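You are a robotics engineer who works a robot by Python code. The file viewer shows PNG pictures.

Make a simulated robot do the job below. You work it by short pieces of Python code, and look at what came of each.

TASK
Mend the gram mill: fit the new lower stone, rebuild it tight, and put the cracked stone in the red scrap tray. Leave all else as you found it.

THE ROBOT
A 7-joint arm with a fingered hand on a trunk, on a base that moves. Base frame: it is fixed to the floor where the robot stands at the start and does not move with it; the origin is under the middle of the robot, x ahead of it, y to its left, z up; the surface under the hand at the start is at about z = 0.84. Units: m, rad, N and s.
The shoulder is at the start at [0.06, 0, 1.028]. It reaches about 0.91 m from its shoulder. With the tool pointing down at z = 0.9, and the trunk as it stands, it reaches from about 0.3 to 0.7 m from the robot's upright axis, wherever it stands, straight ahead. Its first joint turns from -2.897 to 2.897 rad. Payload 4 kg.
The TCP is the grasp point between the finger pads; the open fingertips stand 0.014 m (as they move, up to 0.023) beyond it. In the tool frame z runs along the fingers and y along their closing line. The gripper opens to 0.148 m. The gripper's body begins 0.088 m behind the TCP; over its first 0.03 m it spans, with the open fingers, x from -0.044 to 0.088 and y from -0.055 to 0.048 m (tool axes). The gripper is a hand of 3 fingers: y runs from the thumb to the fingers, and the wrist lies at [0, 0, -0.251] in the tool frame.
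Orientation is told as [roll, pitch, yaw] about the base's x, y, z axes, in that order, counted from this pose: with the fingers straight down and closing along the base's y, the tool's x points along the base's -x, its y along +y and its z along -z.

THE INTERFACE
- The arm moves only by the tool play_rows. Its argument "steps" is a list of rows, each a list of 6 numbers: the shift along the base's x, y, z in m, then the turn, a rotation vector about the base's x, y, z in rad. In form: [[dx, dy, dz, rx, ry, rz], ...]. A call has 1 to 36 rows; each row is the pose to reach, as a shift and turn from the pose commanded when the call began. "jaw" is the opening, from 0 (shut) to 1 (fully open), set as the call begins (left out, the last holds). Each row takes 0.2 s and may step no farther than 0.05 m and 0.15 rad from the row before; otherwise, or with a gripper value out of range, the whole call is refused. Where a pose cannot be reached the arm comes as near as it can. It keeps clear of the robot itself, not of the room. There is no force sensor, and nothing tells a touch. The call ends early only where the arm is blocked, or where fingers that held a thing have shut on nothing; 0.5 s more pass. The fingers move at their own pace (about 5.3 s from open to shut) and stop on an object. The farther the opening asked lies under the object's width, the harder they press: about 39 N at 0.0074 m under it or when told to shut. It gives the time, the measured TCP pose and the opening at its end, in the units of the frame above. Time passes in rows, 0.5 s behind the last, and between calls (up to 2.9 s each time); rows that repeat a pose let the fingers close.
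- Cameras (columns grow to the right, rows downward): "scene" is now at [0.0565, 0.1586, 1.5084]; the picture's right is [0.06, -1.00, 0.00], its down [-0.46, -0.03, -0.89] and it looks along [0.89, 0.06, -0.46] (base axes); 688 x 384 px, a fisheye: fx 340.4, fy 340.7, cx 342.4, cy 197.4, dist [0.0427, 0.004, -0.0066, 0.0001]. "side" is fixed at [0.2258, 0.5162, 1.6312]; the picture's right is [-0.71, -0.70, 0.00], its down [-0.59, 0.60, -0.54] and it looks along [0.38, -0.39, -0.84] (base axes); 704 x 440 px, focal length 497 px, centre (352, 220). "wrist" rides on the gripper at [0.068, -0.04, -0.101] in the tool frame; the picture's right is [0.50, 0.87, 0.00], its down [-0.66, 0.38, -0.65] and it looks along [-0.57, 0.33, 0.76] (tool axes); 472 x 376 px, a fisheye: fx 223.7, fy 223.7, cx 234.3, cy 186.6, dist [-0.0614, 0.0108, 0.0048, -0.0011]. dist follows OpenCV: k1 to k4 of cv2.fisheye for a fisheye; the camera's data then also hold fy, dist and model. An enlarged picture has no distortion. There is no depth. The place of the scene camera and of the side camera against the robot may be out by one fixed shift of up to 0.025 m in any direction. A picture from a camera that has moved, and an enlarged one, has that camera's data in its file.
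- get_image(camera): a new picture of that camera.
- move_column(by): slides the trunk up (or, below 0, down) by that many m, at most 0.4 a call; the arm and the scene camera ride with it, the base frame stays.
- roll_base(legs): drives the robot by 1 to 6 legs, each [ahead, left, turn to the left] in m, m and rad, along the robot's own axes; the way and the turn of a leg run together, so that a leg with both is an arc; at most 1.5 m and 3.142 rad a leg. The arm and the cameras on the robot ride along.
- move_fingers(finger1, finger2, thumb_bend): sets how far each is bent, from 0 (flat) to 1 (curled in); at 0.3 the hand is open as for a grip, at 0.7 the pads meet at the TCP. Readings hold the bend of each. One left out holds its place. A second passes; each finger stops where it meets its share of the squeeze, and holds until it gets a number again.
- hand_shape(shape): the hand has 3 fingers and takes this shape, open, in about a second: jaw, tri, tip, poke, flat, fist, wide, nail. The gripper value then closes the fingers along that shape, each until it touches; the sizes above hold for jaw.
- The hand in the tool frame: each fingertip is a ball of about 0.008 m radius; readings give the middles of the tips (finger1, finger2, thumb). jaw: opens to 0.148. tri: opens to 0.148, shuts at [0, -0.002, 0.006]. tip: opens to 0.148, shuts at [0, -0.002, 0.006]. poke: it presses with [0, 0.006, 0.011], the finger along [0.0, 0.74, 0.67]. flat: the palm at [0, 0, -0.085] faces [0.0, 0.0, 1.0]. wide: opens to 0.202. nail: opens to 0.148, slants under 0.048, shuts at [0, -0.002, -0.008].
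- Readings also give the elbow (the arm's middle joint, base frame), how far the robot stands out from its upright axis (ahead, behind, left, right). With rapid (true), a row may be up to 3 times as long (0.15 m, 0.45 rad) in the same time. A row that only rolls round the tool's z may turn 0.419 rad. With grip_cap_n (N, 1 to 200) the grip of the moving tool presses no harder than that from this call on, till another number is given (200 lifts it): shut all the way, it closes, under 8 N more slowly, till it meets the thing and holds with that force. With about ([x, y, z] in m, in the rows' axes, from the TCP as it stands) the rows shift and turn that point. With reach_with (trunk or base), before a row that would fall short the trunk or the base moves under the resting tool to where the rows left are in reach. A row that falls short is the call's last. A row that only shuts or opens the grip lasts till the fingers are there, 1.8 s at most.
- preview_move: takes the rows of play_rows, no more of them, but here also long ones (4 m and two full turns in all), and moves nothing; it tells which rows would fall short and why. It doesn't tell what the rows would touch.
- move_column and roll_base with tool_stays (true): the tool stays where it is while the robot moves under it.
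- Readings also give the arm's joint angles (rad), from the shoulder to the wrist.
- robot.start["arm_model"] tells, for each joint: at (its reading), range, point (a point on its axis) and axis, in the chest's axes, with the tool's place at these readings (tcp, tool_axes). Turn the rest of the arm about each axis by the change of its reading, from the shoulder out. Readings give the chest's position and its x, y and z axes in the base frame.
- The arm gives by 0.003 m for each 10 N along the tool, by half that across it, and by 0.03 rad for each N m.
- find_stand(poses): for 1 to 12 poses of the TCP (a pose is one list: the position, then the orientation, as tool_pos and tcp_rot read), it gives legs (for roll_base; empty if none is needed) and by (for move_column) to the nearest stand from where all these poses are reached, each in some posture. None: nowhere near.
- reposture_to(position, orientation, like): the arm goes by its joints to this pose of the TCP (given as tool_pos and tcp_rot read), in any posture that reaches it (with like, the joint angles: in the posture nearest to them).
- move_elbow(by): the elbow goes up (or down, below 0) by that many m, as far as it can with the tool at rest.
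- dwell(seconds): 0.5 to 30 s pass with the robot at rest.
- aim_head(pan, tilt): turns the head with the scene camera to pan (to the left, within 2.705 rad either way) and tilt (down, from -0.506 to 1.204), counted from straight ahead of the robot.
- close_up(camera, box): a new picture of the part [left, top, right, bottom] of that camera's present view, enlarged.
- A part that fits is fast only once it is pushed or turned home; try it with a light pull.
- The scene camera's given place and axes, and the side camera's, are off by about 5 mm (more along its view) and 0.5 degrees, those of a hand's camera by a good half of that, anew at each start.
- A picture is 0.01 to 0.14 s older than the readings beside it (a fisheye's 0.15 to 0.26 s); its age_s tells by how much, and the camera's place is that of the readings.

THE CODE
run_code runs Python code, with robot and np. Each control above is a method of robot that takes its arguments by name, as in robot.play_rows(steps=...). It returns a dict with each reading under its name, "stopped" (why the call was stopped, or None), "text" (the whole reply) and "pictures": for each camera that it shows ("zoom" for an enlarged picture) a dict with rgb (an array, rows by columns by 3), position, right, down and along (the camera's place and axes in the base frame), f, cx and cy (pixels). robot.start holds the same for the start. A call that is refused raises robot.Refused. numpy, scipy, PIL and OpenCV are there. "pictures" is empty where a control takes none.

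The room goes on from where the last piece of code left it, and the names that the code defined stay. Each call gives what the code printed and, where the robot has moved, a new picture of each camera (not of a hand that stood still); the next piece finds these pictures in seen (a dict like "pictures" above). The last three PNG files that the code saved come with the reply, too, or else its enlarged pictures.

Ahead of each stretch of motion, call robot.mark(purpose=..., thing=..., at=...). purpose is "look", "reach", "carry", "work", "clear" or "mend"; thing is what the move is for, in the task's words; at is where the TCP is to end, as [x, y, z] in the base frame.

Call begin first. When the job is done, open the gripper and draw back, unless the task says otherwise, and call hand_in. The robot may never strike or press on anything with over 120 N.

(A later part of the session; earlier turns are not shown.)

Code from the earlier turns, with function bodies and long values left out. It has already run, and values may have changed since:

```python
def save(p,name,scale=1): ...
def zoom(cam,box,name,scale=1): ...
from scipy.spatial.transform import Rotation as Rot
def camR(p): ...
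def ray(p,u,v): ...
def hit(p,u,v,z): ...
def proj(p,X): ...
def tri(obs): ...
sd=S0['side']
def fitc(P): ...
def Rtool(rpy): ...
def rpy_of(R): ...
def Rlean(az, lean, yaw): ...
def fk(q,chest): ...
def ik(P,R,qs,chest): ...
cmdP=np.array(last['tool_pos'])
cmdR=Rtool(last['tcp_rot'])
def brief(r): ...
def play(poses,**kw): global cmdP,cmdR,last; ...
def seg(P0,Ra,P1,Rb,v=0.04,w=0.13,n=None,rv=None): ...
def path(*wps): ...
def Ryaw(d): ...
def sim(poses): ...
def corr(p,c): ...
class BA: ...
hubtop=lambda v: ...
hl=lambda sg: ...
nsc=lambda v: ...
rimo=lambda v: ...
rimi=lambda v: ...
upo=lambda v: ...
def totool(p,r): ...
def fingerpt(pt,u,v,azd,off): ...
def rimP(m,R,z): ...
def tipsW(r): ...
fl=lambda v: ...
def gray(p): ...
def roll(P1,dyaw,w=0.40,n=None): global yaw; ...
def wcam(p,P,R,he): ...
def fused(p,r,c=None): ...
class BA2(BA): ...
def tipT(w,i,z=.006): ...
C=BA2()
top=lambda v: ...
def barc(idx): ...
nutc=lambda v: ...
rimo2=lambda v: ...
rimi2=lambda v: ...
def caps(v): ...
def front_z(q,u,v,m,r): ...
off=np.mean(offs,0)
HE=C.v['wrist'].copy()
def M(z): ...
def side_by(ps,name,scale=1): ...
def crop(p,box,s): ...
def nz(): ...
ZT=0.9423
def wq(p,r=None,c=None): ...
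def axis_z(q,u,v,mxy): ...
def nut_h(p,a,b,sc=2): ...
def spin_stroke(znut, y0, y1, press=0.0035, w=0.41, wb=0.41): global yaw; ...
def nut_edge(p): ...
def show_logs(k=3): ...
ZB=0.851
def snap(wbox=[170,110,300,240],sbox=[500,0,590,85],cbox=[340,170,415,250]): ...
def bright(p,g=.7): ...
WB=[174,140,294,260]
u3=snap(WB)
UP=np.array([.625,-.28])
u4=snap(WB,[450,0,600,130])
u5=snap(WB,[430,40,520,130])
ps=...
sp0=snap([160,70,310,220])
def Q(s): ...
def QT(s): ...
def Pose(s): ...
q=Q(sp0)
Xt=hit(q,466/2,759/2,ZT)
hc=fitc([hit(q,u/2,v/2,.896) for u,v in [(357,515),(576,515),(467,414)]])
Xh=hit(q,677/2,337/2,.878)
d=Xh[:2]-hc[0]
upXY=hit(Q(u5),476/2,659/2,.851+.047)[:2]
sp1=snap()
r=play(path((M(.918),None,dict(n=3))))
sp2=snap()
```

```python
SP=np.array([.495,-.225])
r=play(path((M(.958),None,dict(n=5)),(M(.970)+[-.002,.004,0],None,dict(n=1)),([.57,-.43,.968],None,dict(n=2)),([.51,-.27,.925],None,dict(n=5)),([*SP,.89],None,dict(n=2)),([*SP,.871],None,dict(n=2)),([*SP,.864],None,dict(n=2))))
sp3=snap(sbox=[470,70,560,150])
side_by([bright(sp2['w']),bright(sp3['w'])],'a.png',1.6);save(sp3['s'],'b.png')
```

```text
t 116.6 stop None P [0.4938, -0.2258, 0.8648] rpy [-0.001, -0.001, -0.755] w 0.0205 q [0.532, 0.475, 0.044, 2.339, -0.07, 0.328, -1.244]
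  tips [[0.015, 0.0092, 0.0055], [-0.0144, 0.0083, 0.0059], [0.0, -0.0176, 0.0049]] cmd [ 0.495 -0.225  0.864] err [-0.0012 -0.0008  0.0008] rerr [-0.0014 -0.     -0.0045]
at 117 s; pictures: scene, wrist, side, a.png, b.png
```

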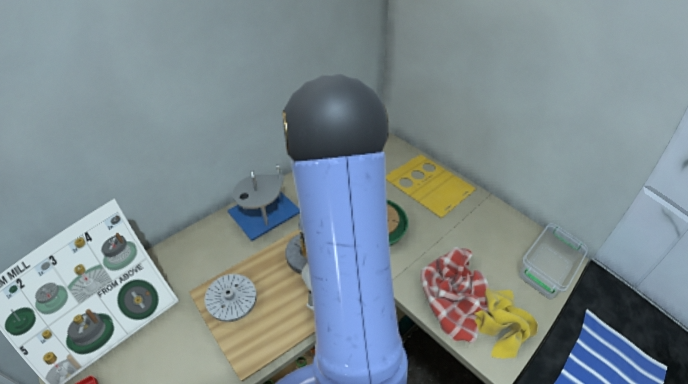

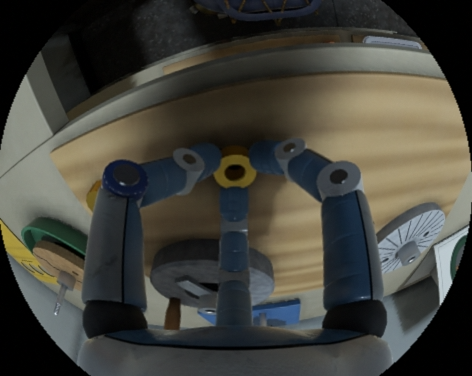

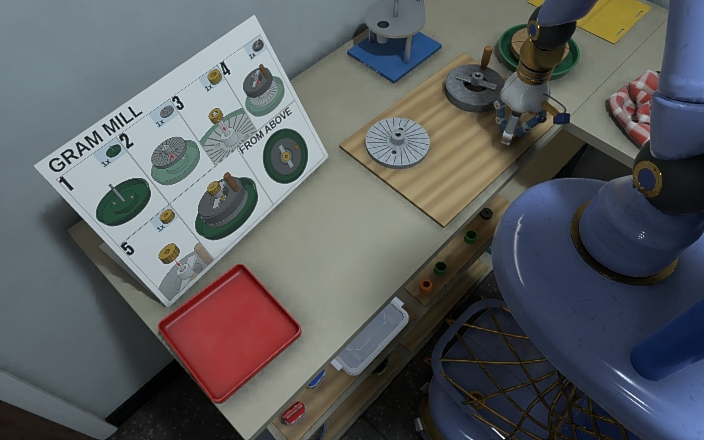

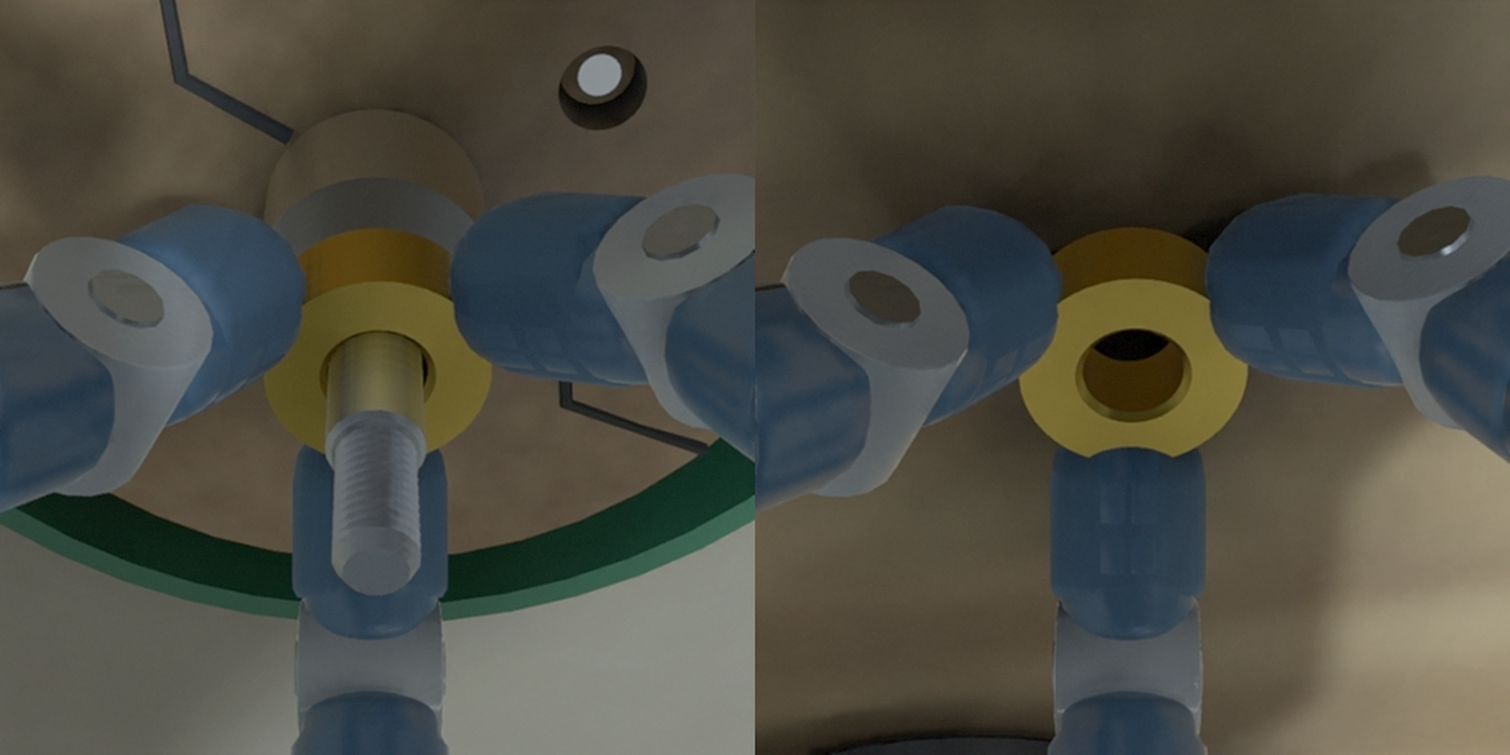

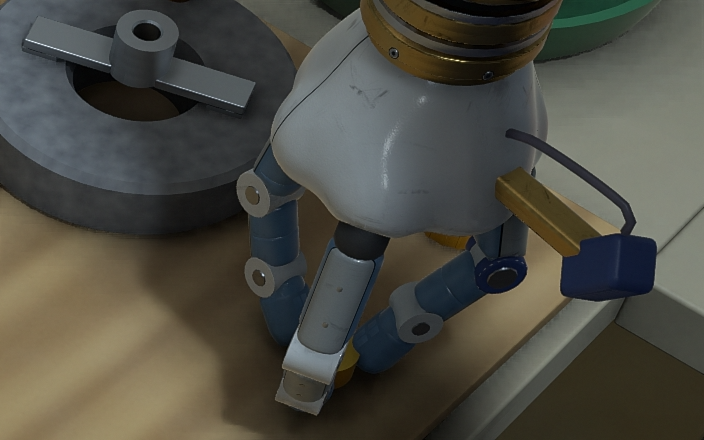

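```python
robot.mark(purpose="clear",thing="brass spacer",at=[.495,-.225,.9])
r=play([(cmdP+[0,0,.0008],cmdR)],jaw=0.043/0.148)
sp4=snap(sbox=[470,70,560,150])
robot.mark(purpose="reach",thing="cracked stone",at=[.599,-.489,.894])
mc=np.array([0.5986,-0.4890])
r=play(path(([*SP,.895],None,dict(n=2)),([.51,-.27,.94],None,dict(n=2)),([.57,-.43,.972],None,dict(n=5)),(M(.97),None,dict(n=2)),(M(.92),None,dict(n=3)),(M(.8935),None,dict(n=3))))
o0=snap([150,90,320,260])
r=play([(cmdP,cmdR)],jaw=0,grip_cap_n=18)
o1=snap([150,90,320,260])
robot.mark(purpose="carry",thing="cracked stone",at=[.57,.45,.875])
r=play(path((M(.906),None,dict(n=4))))
o2=snap([150,90,320,260])
side_by([bright(o1['w']),bright(o2['w'])],'a.png',1.6);side_by([o1['s'],o2['s']],'b.png');side_by([bright(sp4['w']),bright(o0['w'])],'c.png',1.6)
```

```text
t 118.2 stop None P [0.4961, -0.2256, 0.8643] rpy [-0.001, -0.003, -0.755] w 0.047 q [0.529, 0.476, 0.042, 2.335, -0.07, 0.33, -1.241]
  tips [[0.0292, 0.0164, 0.0049], [-0.03, 0.0177, 0.0043], [0.0001, -0.0274, 0.0068]] cmd [ 0.495  -0.225   0.8648] err [ 0.0011 -0.0006 -0.0005] rerr [-0.0028 -0.0015 -0.0045]
t 122.1 stop None P [0.5986, -0.4887, 0.8941] rpy [-0.001, -0.001, -0.755] w 0.0431 q [0.824, 0.911, 0.007, 1.286, -0.007, 0.941, -1.63]
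  tips [[0.0245, 0.0144, 0.0055], [-0.0265, 0.0149, 0.0054], [0.0, -0.0291, 0.006]] cmd [ 0.5986 -0.489   0.8935] err [0.     0.0003 0.0006] rerr [-0.0014 -0.     -0.0045]
t 123.5 stop None P [0.5997, -0.4902, 0.8938] rpy [-0.001, -0.003, -0.755] w 0.0231 q [0.822, 0.913, 0.007, 1.286, -0.009, 0.939, -1.63]
  tips [[0.0165, 0.0097, 0.0047], [-0.0168, 0.0093, 0.0055], [0.0002, -0.0166, 0.0063]] cmd [ 0.5986 -0.489   0.8935] err [ 0.0011 -0.0012  0.0003] rerr [-0.0028 -0.0015 -0.0045]
t 124.6 stop None P [0.6011, -0.4893, 0.904] rpy [-0.001, -0.001, -0.755] w 0.0227 q [0.822, 0.895, 0.007, 1.283, -0.009, 0.96, -1.628]
  tips [[0.0156, 0.0098, 0.0048], [-0.0171, 0.0087, 0.0049], [0.0002, -0.0166, 0.0063]] cmd [ 0.5986 -0.489   0.906 ] err [ 0.0025 -0.0003 -0.002 ] rerr [-0.0014 -0.     -0.0045]
at 125 s; pictures: scene, wrist, side, a.png, b.png, c.png
```

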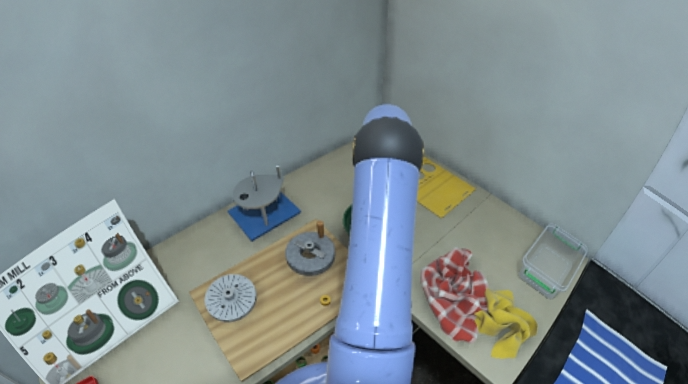

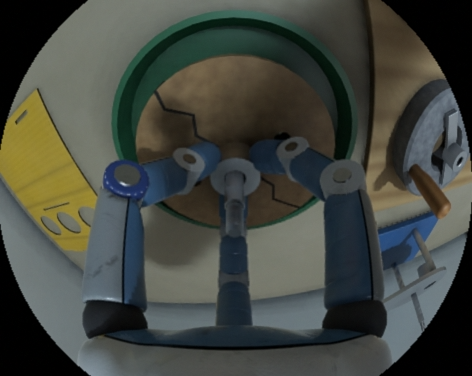

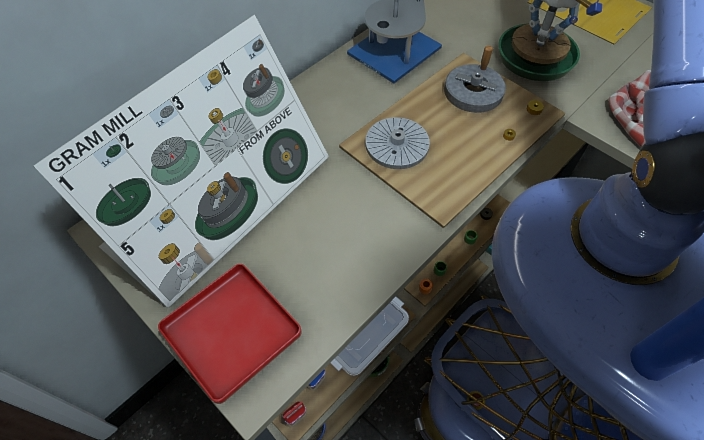

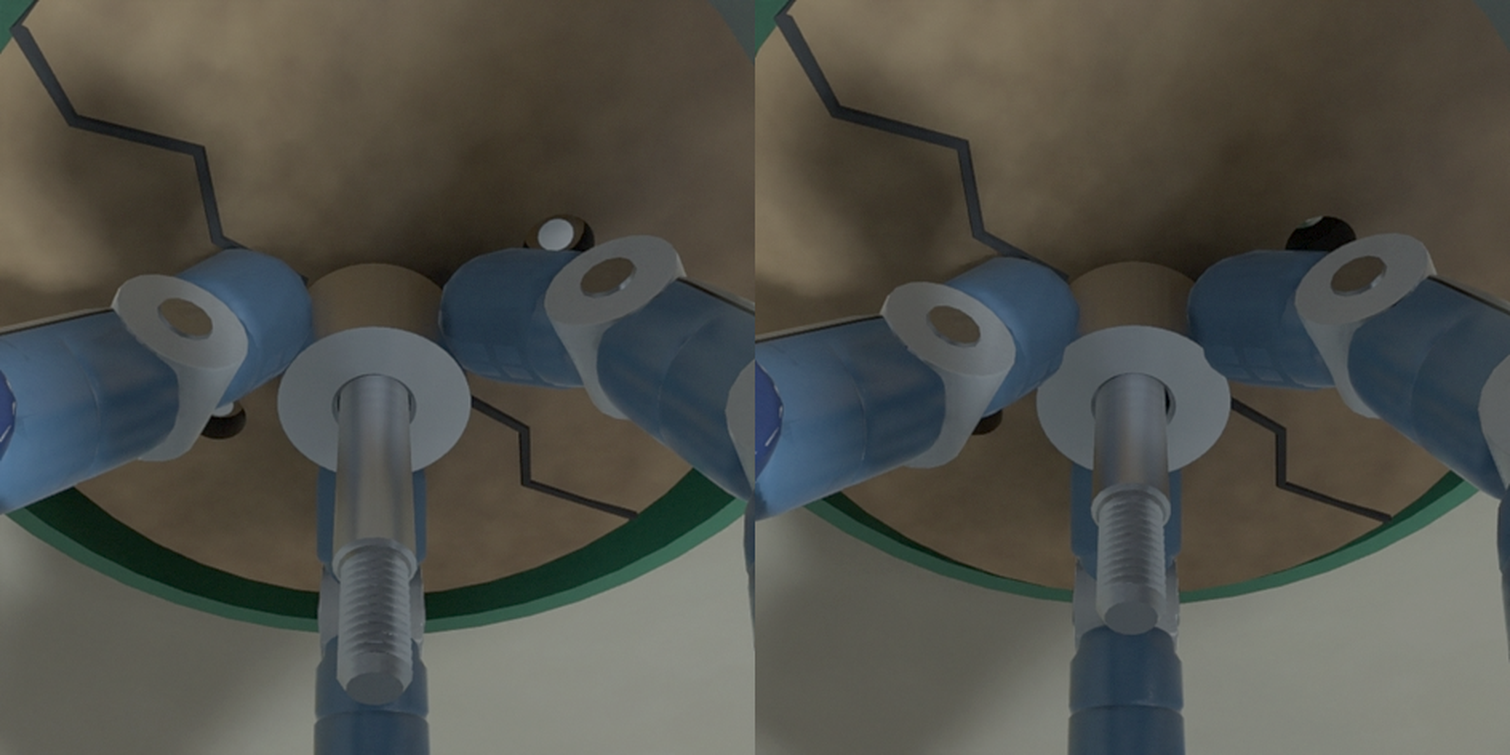

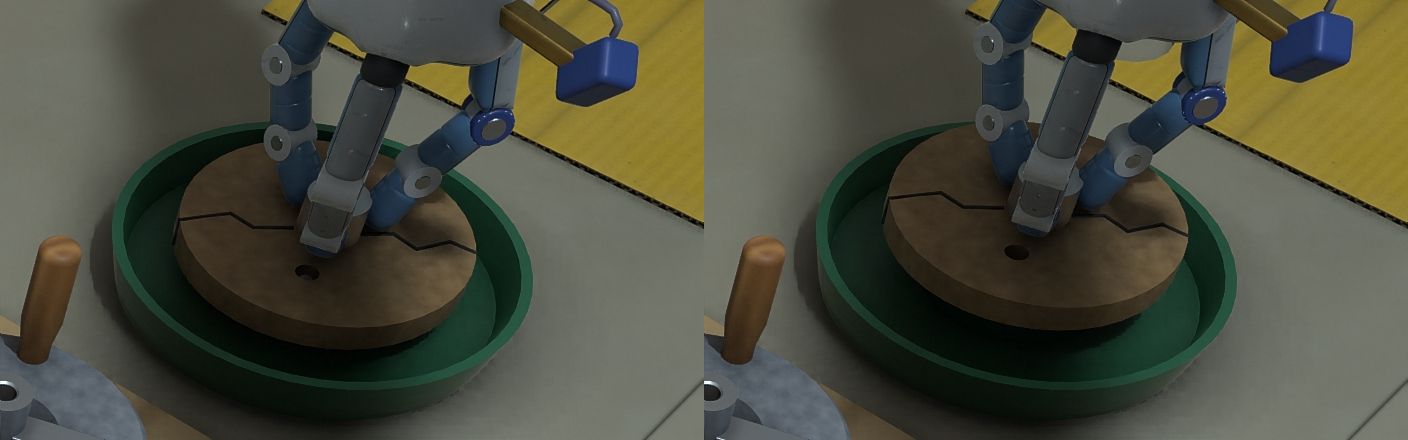

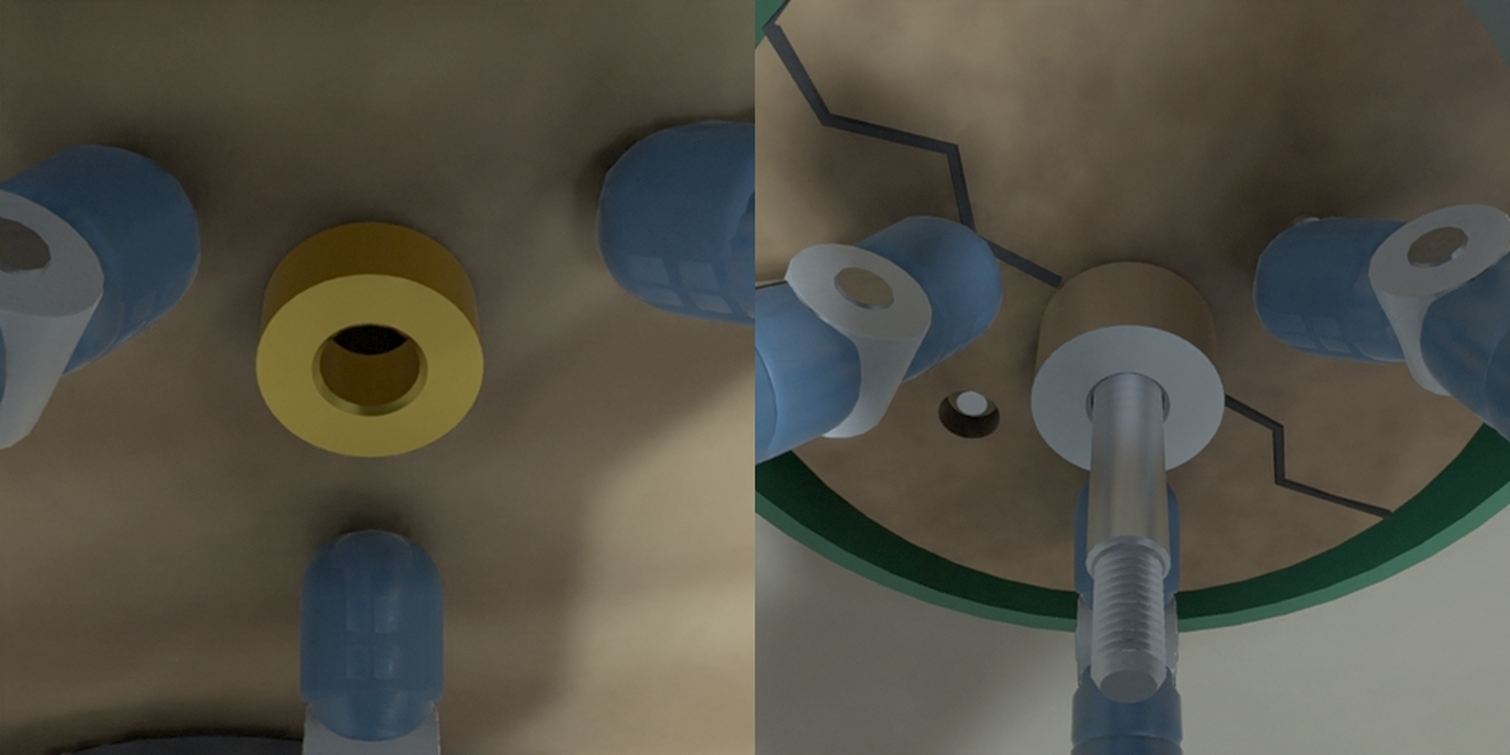

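```python
spXY=hit(Q(sp4),370/1.6,371/1.6,ZB+.0105)[:2];print('spacer at',spXY)
t0=zoom('side',[150,255,310,410],'a.png',2)
```

```text
spacer at [ 0.4965 -0.2255]
at 125 s; pictures: a.png
```

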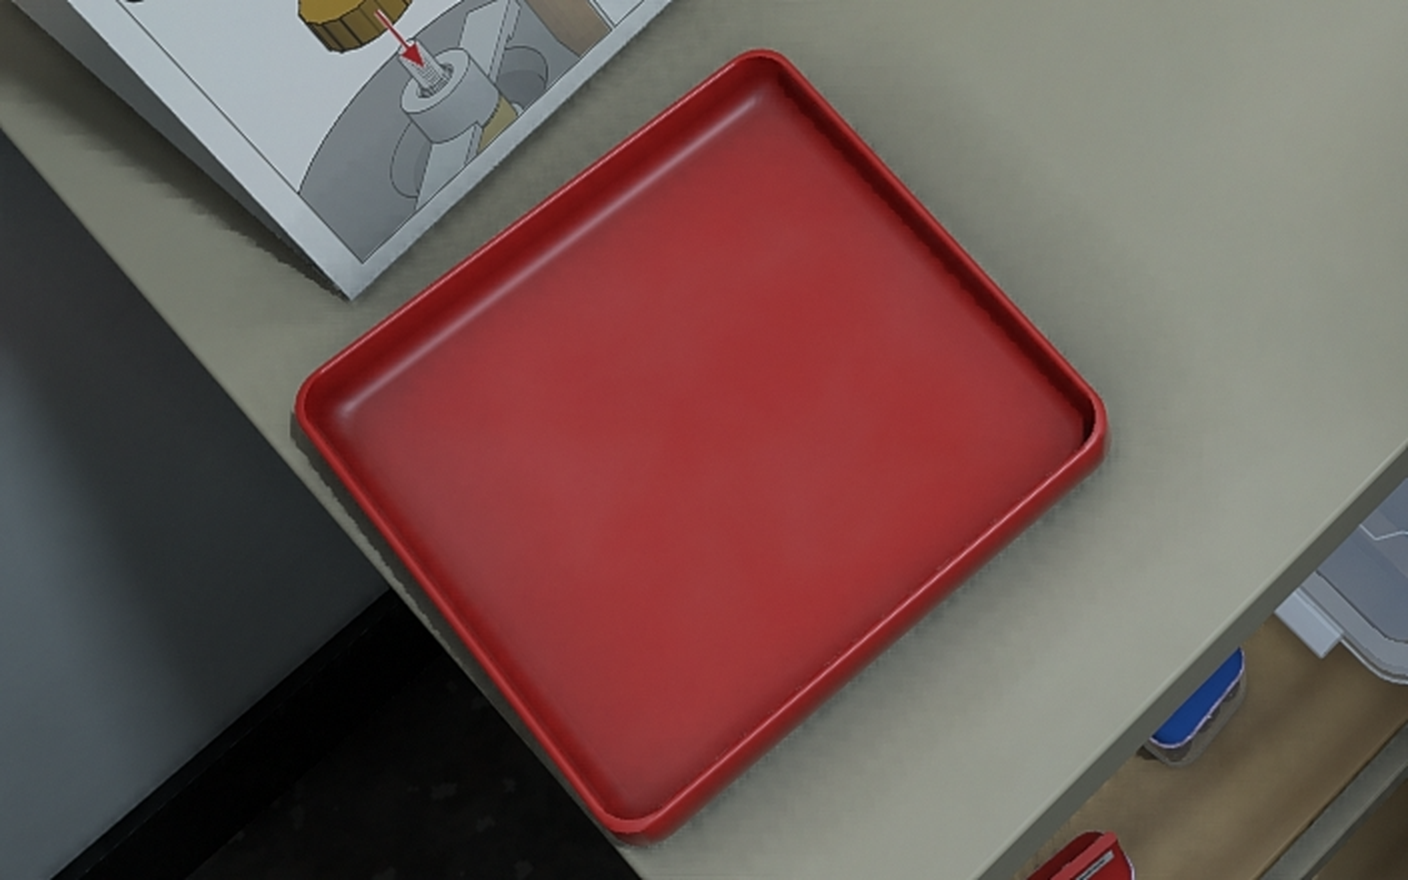

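```python
qs=C.cam(C.v,'side',t0)
cs=np.array([hit(qs,u/2,v/2,.858) for u,v in [(764,38),(1118,424),(634,848),(286,398)]]);print(cs,cs.mean(0))
TR=cs.mean(0)[:2]
ps=path((M(.965),None,dict(n=8)),(M(.988),None,dict(n=2)),([.59,-.45,.995],None,dict(n=2)),([.565,.33,.985],Ryaw(0),dict(v=.045)),([TR[0],TR[1]-.03,.955],Ryaw(5),dict(n=3)),([*TR,.912],None,dict(n=3)))
sim(ps[::3])
rows=[[float(x) for x in np.r_[P-cmdP,Rot.from_matrix(R@cmdR.T).as_rotvec()]] for P,R in ps[2::3]+[(np.r_[TR,.87],Ryaw(5))]]
pv=robot.preview_move(steps=rows);print(pv['text'])
if 'every row is in reach' in pv['text']:
    r=play(ps[:10])
    o3=snap([150,90,320,260])
    if r['stopped'] is None and r['gripper_width']>0.019 and abs(r['tool_pos'][2]-.988)<.005:
        r=play(ps[10:]);yaw=5.
    o4=snap([90,10,380,300],[150,255,310,410])
    save(bright(o4['w']),'a.png',2);save(o4['s'],'b.png')
    e0=dict(s=robot.close_up(camera='side',box=[495,10,585,85])['pictures']['zoom'],c=robot.close_up(camera='scene',box=[338,182,414,254])['pictures']['zoom'])
    side_by([e0['s'],e0['c']],'c.png')
```

```text
[[0.6583 0.3505 0.858 ]
 [0.4889 0.3577 0.858 ]
 [0.4935 0.5244 0.858 ]
 [0.6641 0.519  0.858 ]] [0.5762 0.4379 0.858 ]
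sim q [-0.7477  1.0143  0.3897  0.987  -0.3538  1.198  -0.5631] worst 0.0
every row is in reach
fingertips at the last pose, as now bent (base frame): [[0.56, 0.445, 0.864], [0.593, 0.448, 0.864], [0.578, 0.421, 0.863]]
t 127.2 stop None P [0.6004, -0.4867, 0.9864] rpy [-0.001, -0.003, -0.755] w 0.0219 q [0.824, 0.78, 0.012, 1.229, -0.01, 1.129, -1.627]
  tips [[0.0162, 0.0094, 0.0048], [-0.0184, 0.0096, 0.0059], [0.0003, -0.0159, 0.0045]] cmd [ 0.5986 -0.489   0.988 ] err [ 0.0018  0.0023 -0.0016] rerr [-0.0028 -0.0015 -0.0045]
t 132.8 stop None P [0.5764, 0.4377, 0.9128] rpy [-0.004, 0.0, 0.088] w 0.0218 q [-0.78, 1.122, 0.403, 0.864, -0.387, 1.218, -0.552]
  tips [[0.0162, 0.0094, 0.0048], [-0.0181, 0.0101, 0.006], [0.0003, -0.0159, 0.0045]] cmd [0.5762 0.4379 0.912 ] err [ 0.0002 -0.0002  0.0008] rerr [-0.004  -0.0004  0.0007]
at 133 s; pictures: scene, wrist, side, a.png, b.png, c.png
```

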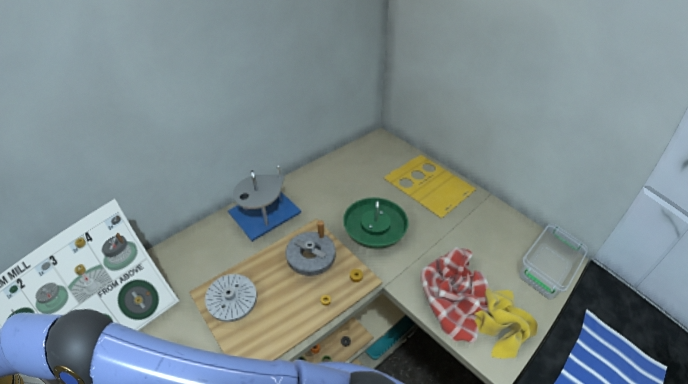

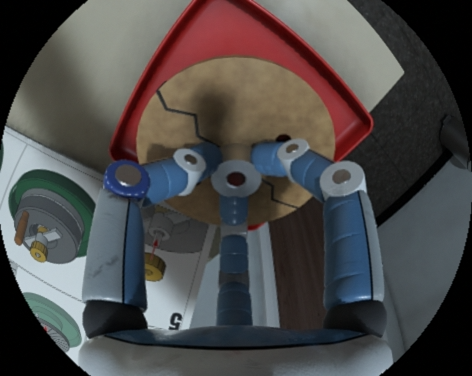

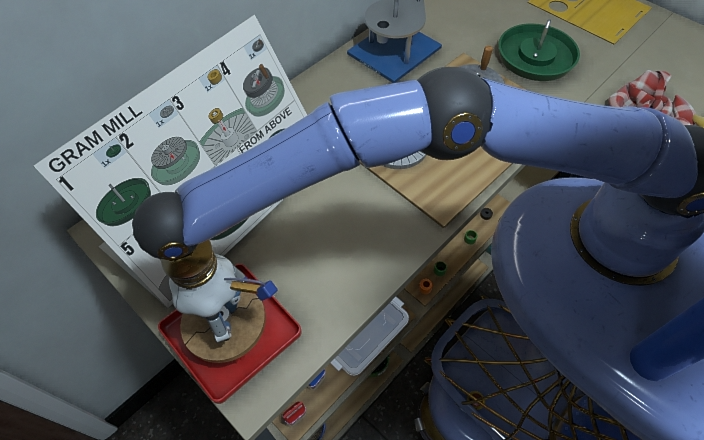

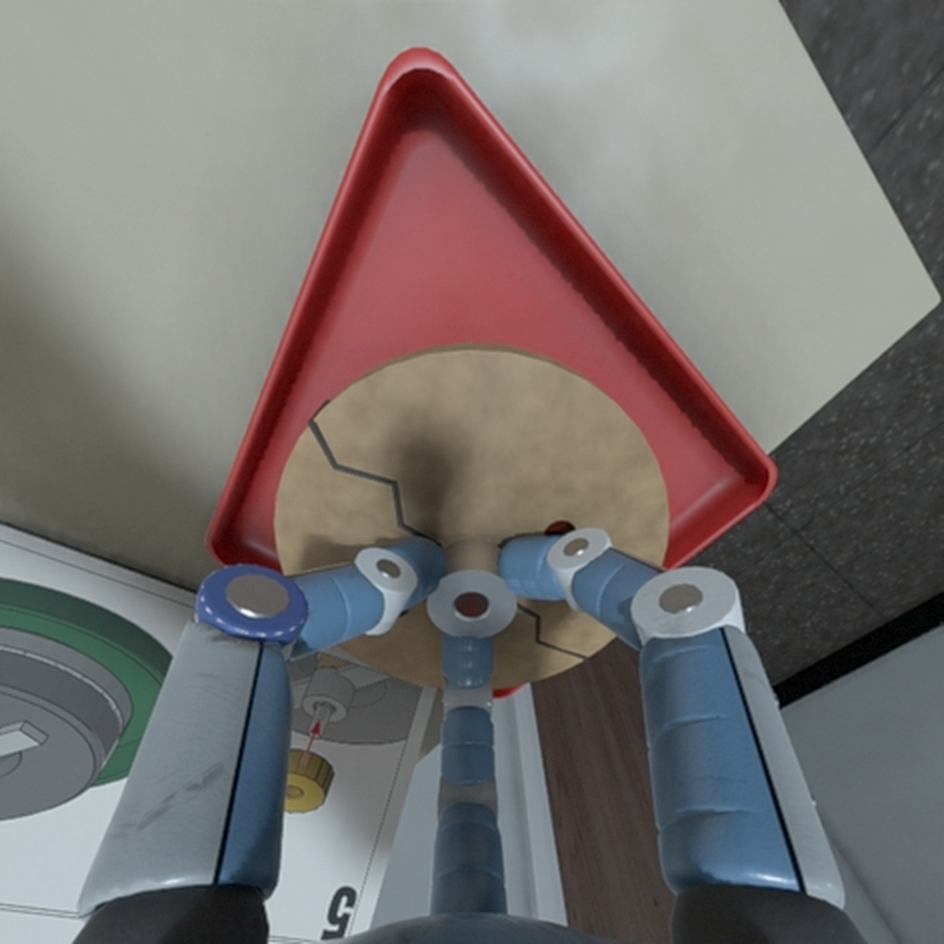

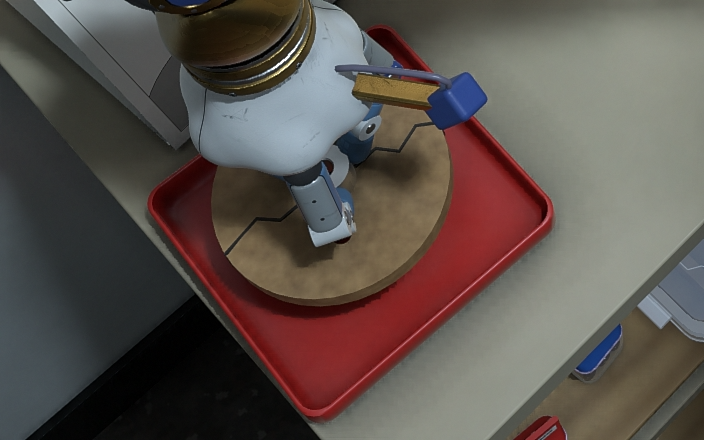

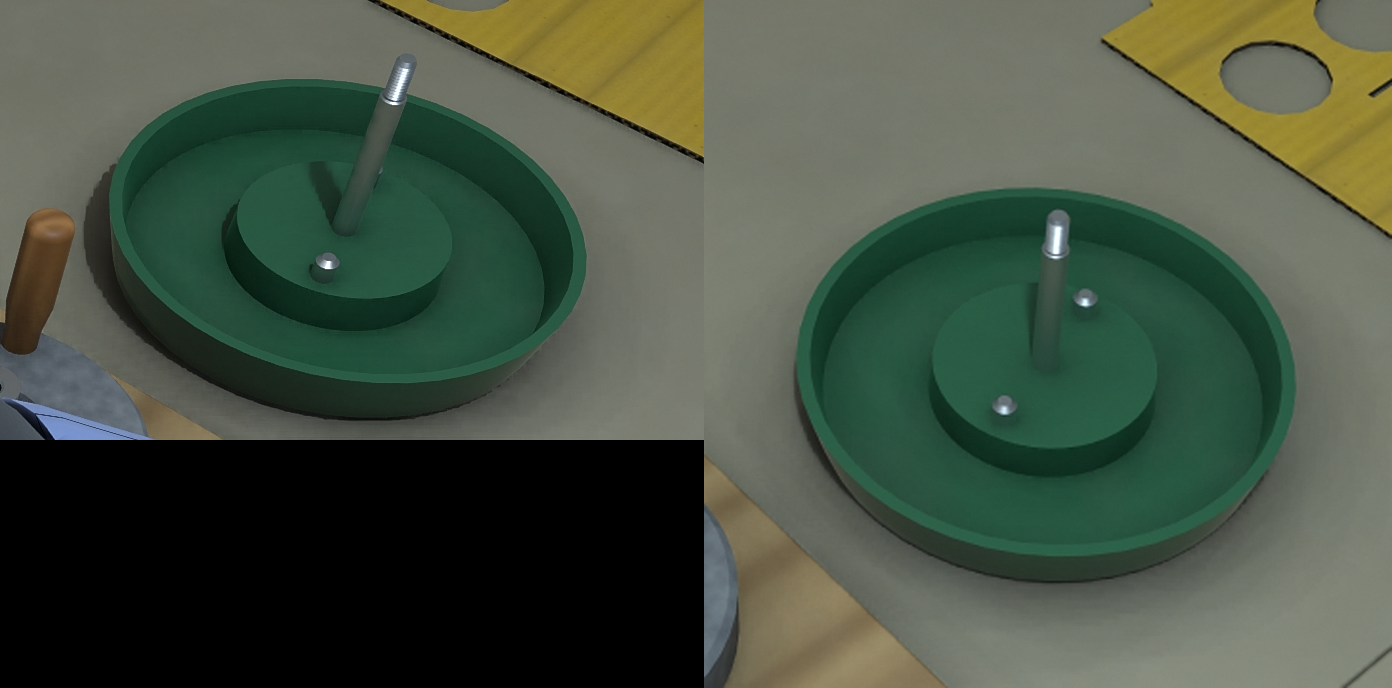

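```python
q=Q(o4)
for z in (.852,.858,.864):
    print(z,[hit(q,u/2,v/2,z)[:2] for u,v in [(380,105),(212,538),(455,85),(768,462),(762,497),(672,565),(225,560),(505,692)]])
print(tri([(q,940/2,297/2),(C.cam(C.v,'side',sd),251.5,439.5)]))
print('stone centre',hit(q,471/2,605/2,Pose(o4)[0][2]+.002))
qc=C.cam(C.v,'scene',e0['c']);A=hit(qc,1005-704,401,.874);Bq=hit(qc,1086-704,293,.874);d=A-Bq;print('pins',A,Bq,np.degrees(np.arctan2(d[1],d[0])))
A=hit(Q(o1),556/1.6,235/1.6,.874);Bq=hit(Q(o0),(971.5-755)/1.6,403.5/1.6,.874)
A=hit(Q(o1),556/1.6,235/1.6,.874);Bq=hit(Q(o1),(971.5-755+1.5)/1.6,(403.5+1.5)/1.6,.874);d=A-Bq;print('pins',A,Bq,np.degrees(np.arctan2(d[1],d[0])))
```

```text
0.852 [array([0.5   , 0.3568]), array([0.6524, 0.3522]), array([0.4866, 0.3703]), array([0.4906, 0.5217]), array([0.4997, 0.5337]), array([0.5422, 0.5315]), array([0.661 , 0.3599]), array([0.6602, 0.5262])]
0.858 [array([0.5006, 0.3582]), array([0.6472, 0.3537]), array([0.4877, 0.3712]), array([0.4915, 0.5169]), array([0.5003, 0.5284]), array([0.5411, 0.5263]), array([0.6555, 0.3612]), array([0.6547, 0.5212])]
0.864 [array([0.5011, 0.3595]), array([0.642 , 0.3553]), array([0.4887, 0.372 ]), array([0.4924, 0.512 ]), array([0.5008, 0.5231]), array([0.5401, 0.5211]), array([0.65  , 0.3624]), array([0.6492, 0.5162])]
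(array([0.4259, 0.5219, 0.8416]), [0.0024, 0.0024])
stone centre [0.5767 0.4395 0.9138]
pins [ 0.5909 -0.46    0.874 ] [ 0.6109 -0.5217  0.874 ] 107.95667407287226
pins [ 0.5914 -0.459   0.874 ] [ 0.6114 -0.5201  0.874 ] 108.20793456319154
at 133 s; pictures: none, as the robot has not moved
```

```python
TR=TR+[-.002,.001]
r=play(path(([*TR,.880],None,dict(n=3)),([*TR,.870],None,dict(n=3))))
o5=snap([90,10,380,300],[150,255,310,410])
side_by([bright(o4['w']),bright(o5['w'])],'a.png',1.6);save(o5['s'],'b.png')
```

```text
t 134.3 stop None P [0.5764, 0.4379, 0.8734] rpy [-0.001, -0.002, 0.087] w 0.0212 q [-0.785, 1.175, 0.389, 0.88, -0.396, 1.145, -0.543]
  tips [[0.0162, 0.0094, 0.0048], [-0.0181, 0.0101, 0.006], [0.0005, -0.0163, 0.0063]] cmd [0.5742 0.4389 0.87  ] err [ 0.0022 -0.001   0.0034] rerr [-0.0008 -0.0021 -0.0003]
at 134 s; pictures: scene, wrist, side, a.png, b.png
```

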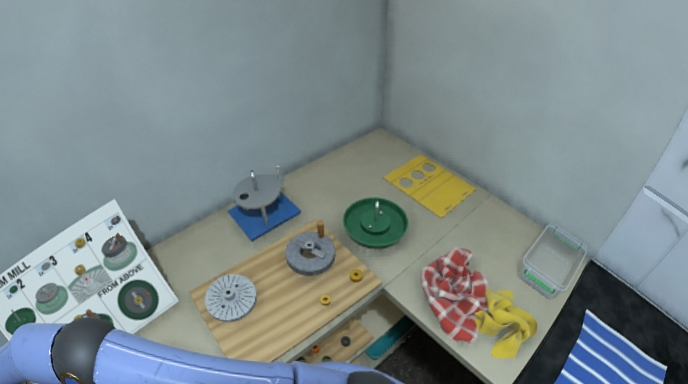

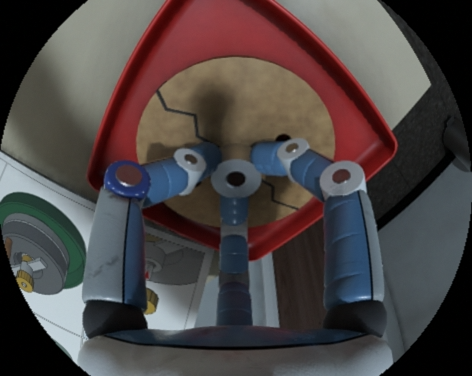

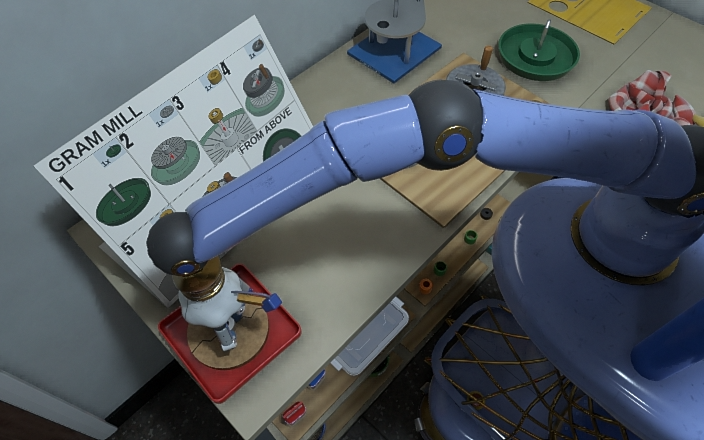

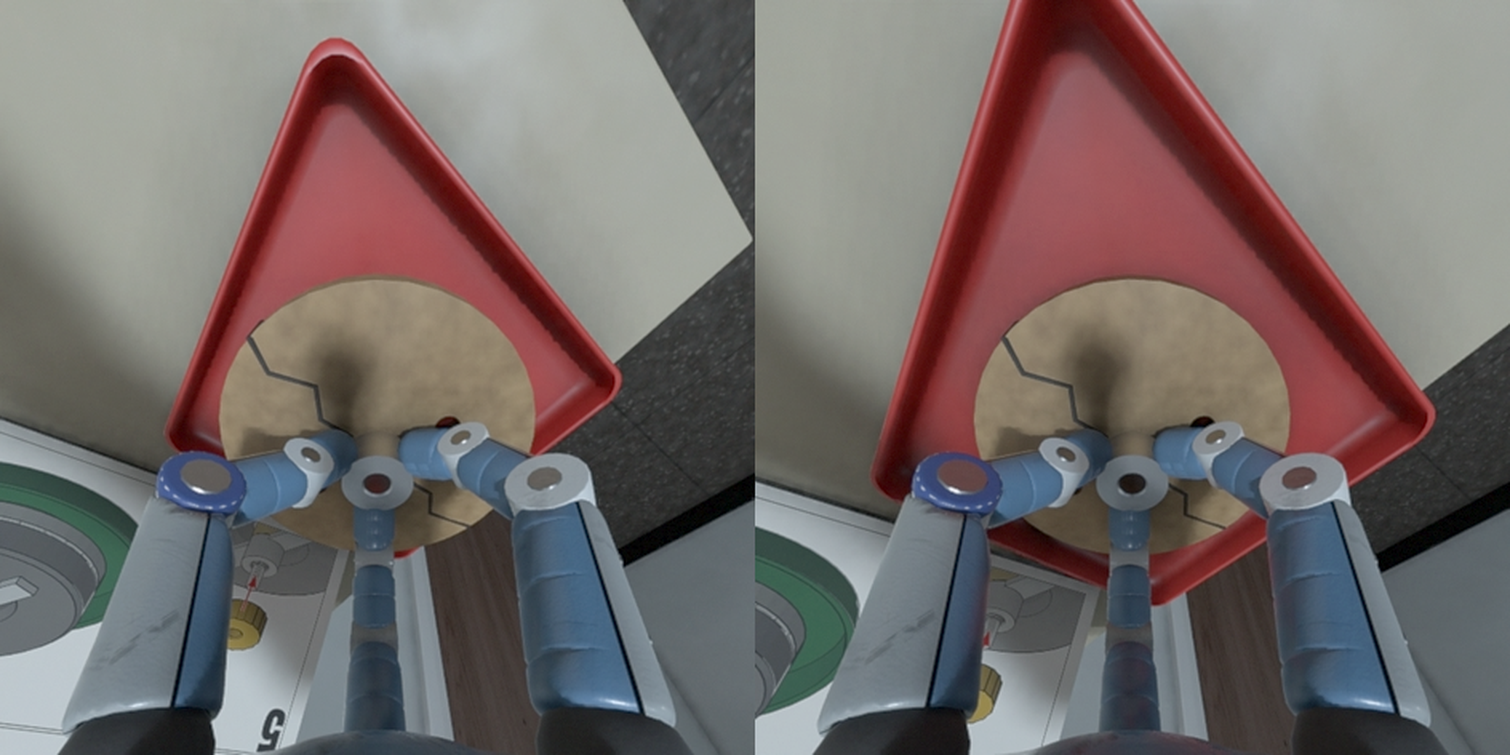

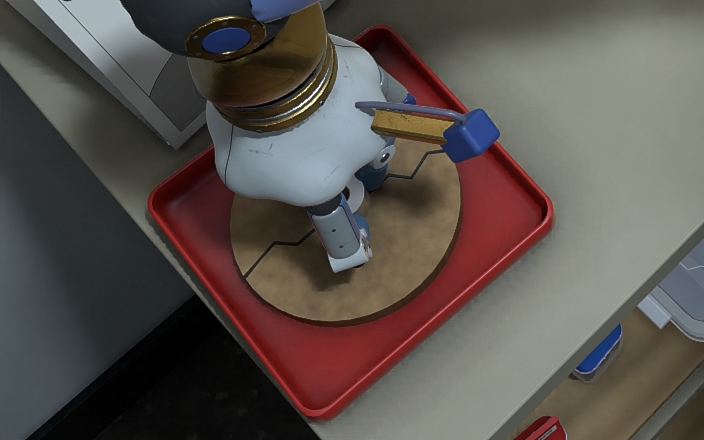

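```python
robot.mark(purpose="clear",thing="cracked stone",at=[.574,.439,.92])
r=play([(cmdP+[0,0,.003],cmdR)],jaw=0.044/0.148)
robot.mark(purpose="reach",thing="new lower stone",at=[.646,-.046,.879])
NS=np.array([.6455,-.0455])
r=play(path(([*TR,.91],None,dict(n=2)),([.575,.39,.945],Ryaw(-3),dict(n=2)),([.625,.02,.945],Ryaw(-58),dict(v=.045)),([*NS,.915],Ryaw(-64),dict(n=3))));yaw=-64.
k0=snap([130,50,340,260],[350,95,450,175])
save(bright(k0['w']),'a.png',2)
tz=zoom('side',[150,255,310,410],'b.png')
```

```text
t 135.0 stop None P [0.5764, 0.438, 0.8731] rpy [-0.003, 0.003, 0.086] w 0.0251 q [-0.785, 1.178, 0.391, 0.874, -0.396, 1.15, -0.545]
  tips [[0.0172, 0.0111, 0.0049], [-0.0206, 0.011, 0.0056], [0.0001, -0.0195, 0.0057]] cmd [0.5742 0.4389 0.873 ] err [ 0.0022 -0.0009  0.0001] rerr [-0.0032  0.0027 -0.0013]
t 138.9 stop None P [0.648, -0.0472, 0.9143] rpy [0.002, 0.001, -1.113] w 0.0434 q [0.035, 0.559, 0.108, 1.911, -0.089, 0.674, -0.33]
  tips [[0.025, 0.0157, 0.0062], [-0.0261, 0.0154, 0.0059], [-0.0001, -0.0296, 0.0065]] cmd [ 0.6455 -0.0455  0.915 ] err [ 0.0025 -0.0017 -0.0007] rerr [ 0.0018 -0.0014  0.004 ]
at 139 s; pictures: scene, wrist, side, a.png, b.png
```

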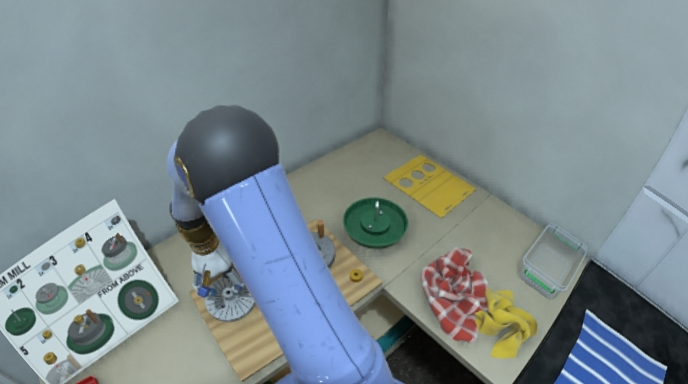

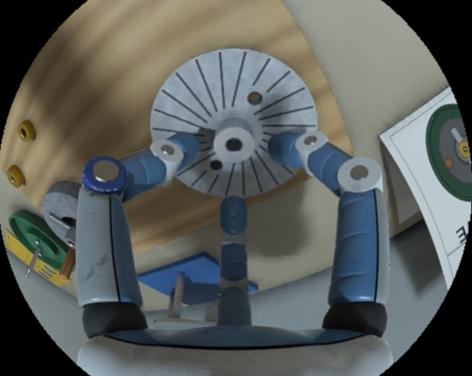

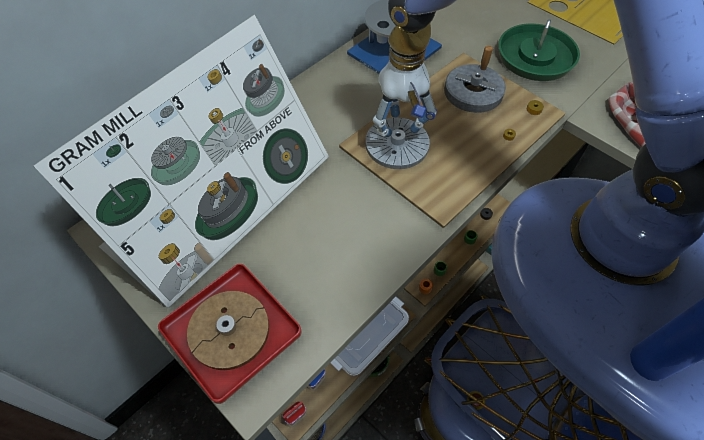

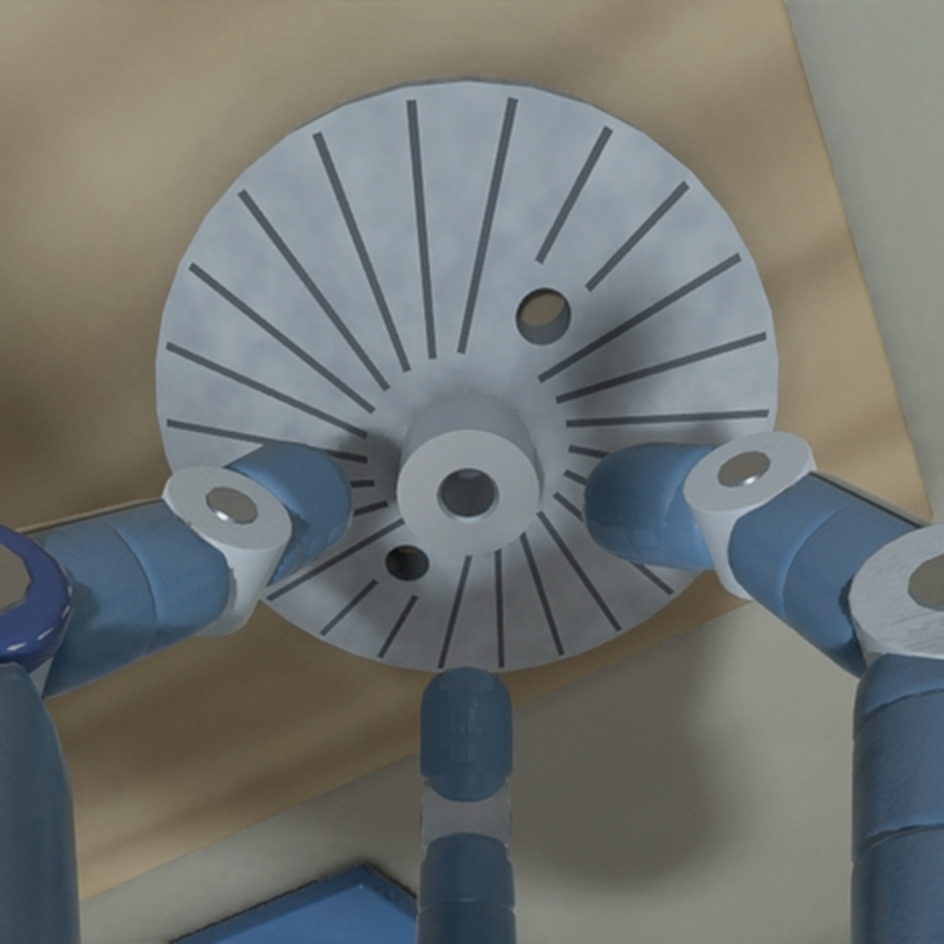

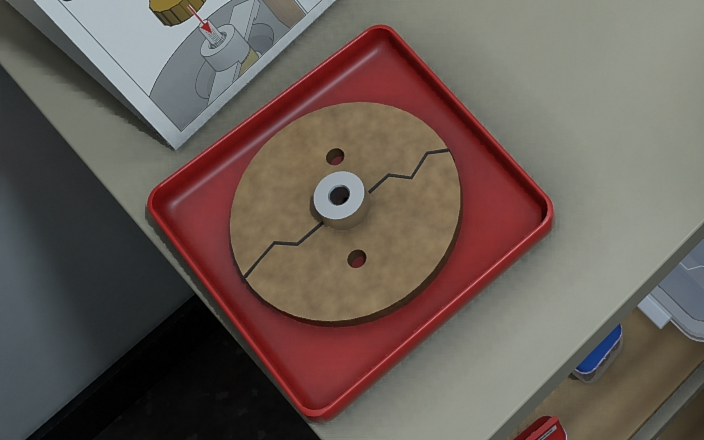

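```python
q=Q(k0);print(Pose(k0)[0])
for z in (.863,.865):
    print(z,fitc([hit(q,u/2,v/2,z) for u,v in [(156,380),(778,370),(468,82),(400,665),(540,663),(205,217),(700,178)]]))
Xh=hit(q,468/2,495/2,.8815);A=hit(q,544/2,317/2,.8635);Bq=hit(q,407.5/2,563/2,.8635);d=A-Bq
print(Xh,(A+Bq)/2,np.linalg.norm(d),np.degrees(np.arctan2(d[1],d[0])))
gs=[(609,128),(686,184),(740,257),(766,336),(768,413),(513,98),(411,100),(318,134),(242,192),(191,266),(167,346),(167,423),(323,634),(382,658),(441,668),(562,655),(619,630)]
G=np.array([hit(q,u/2,v/2,.8635)-(A+Bq)/2 for u,v in gs]);print(np.linalg.norm(G,axis=1),np.degrees(np.arctan2(G[:,1],G[:,0])))
NS=NS+np.clip(((A+Bq)/2+Xh)[:2]/2-Pose(k0)[0][:2],-.004,.004);print(NS)
r=play(path(([*NS,.8785],None,dict(n=4))))
r=play([(cmdP,cmdR)],jaw=0,grip_cap_n=16)
k1=snap([120,45,350,275],[350,95,450,175])
robot.mark(purpose="carry",thing="new lower stone",at=[.599,-.489,.894])
r=play(path(([*NS,.90],None,dict(n=3))))
k2=snap([120,45,350,275],[350,95,450,175])
save(bright(k1['w']),'a.png',2);save(bright(k2['w']),'b.png',2)
```

```text
[ 0.6472 -0.0465  0.9143]
0.863 (array([ 0.6473, -0.0462]), np.float64(0.06522594913524593), np.float64(0.00018762276328031235))
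0.865 (array([ 0.6465, -0.0456]), np.float64(0.06436020073609221), np.float64(0.00018513243375696542))
[ 0.6472 -0.0461  0.8815] [ 0.6475 -0.0462  0.8635] 0.06433945632754451 119.66733420366036
[0.0635 0.0634 0.0634 0.0634 0.0634 0.0635 0.0635 0.0633 0.0634 0.0635 0.0635 0.0637 0.0635 0.0638 0.0637 0.0638 0.0635] [ 125.0067  110.0987   94.8814   79.8994   64.9949  140.0402  155.0449  169.8848 -175.0617 -159.9427 -144.828  -129.8742  -69.8277  -54.4903  -39.9505
  -10.1792    4.7676]
[ 0.6456 -0.0452]
t 140.3 stop None P [0.6464, -0.0476, 0.877] rpy [0.002, -0.001, -1.113] w 0.0434 q [0.026, 0.637, 0.098, 1.92, -0.101, 0.588, -0.318]
  tips [[0.025, 0.0157, 0.0062], [-0.0261, 0.0154, 0.0059], [-0.0001, -0.0296, 0.0065]] cmd [ 0.6456 -0.0452  0.8785] err [ 0.0008 -0.0024 -0.0015] rerr [-0.     -0.0022  0.004 ]
t 141.7 stop None P [0.6467, -0.0478, 0.8768] rpy [0.002, -0.001, -1.113] w 0.0232 q [0.026, 0.639, 0.096, 1.92, -0.103, 0.586, -0.318]
  tips [[0.0168, 0.0092, 0.0046], [-0.0168, 0.0086, 0.0059], [-0.0005, -0.0177, 0.0054]] cmd [ 0.6456 -0.0452  0.8785] err [ 0.0011 -0.0026 -0.0017] rerr [-0.     -0.0022  0.004 ]
t 142.7 stop None P [0.6469, -0.0483, 0.8999] rpy [0.002, -0.001, -1.113] w 0.023 q [0.03, 0.588, 0.105, 1.913, -0.094, 0.642, -0.323]
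  tips [[0.0168, 0.0092, 0.0046], [-0.0168, 0.0086, 0.0059], [-0.0005, -0.0177, 0.0054]] cmd [ 0.6456 -0.0452  0.9   ] err [ 0.0013 -0.0031 -0.0001] rerr [-0.     -0.0022  0.004 ]
at 143 s; pictures: scene, wrist, side, a.png, b.png
```

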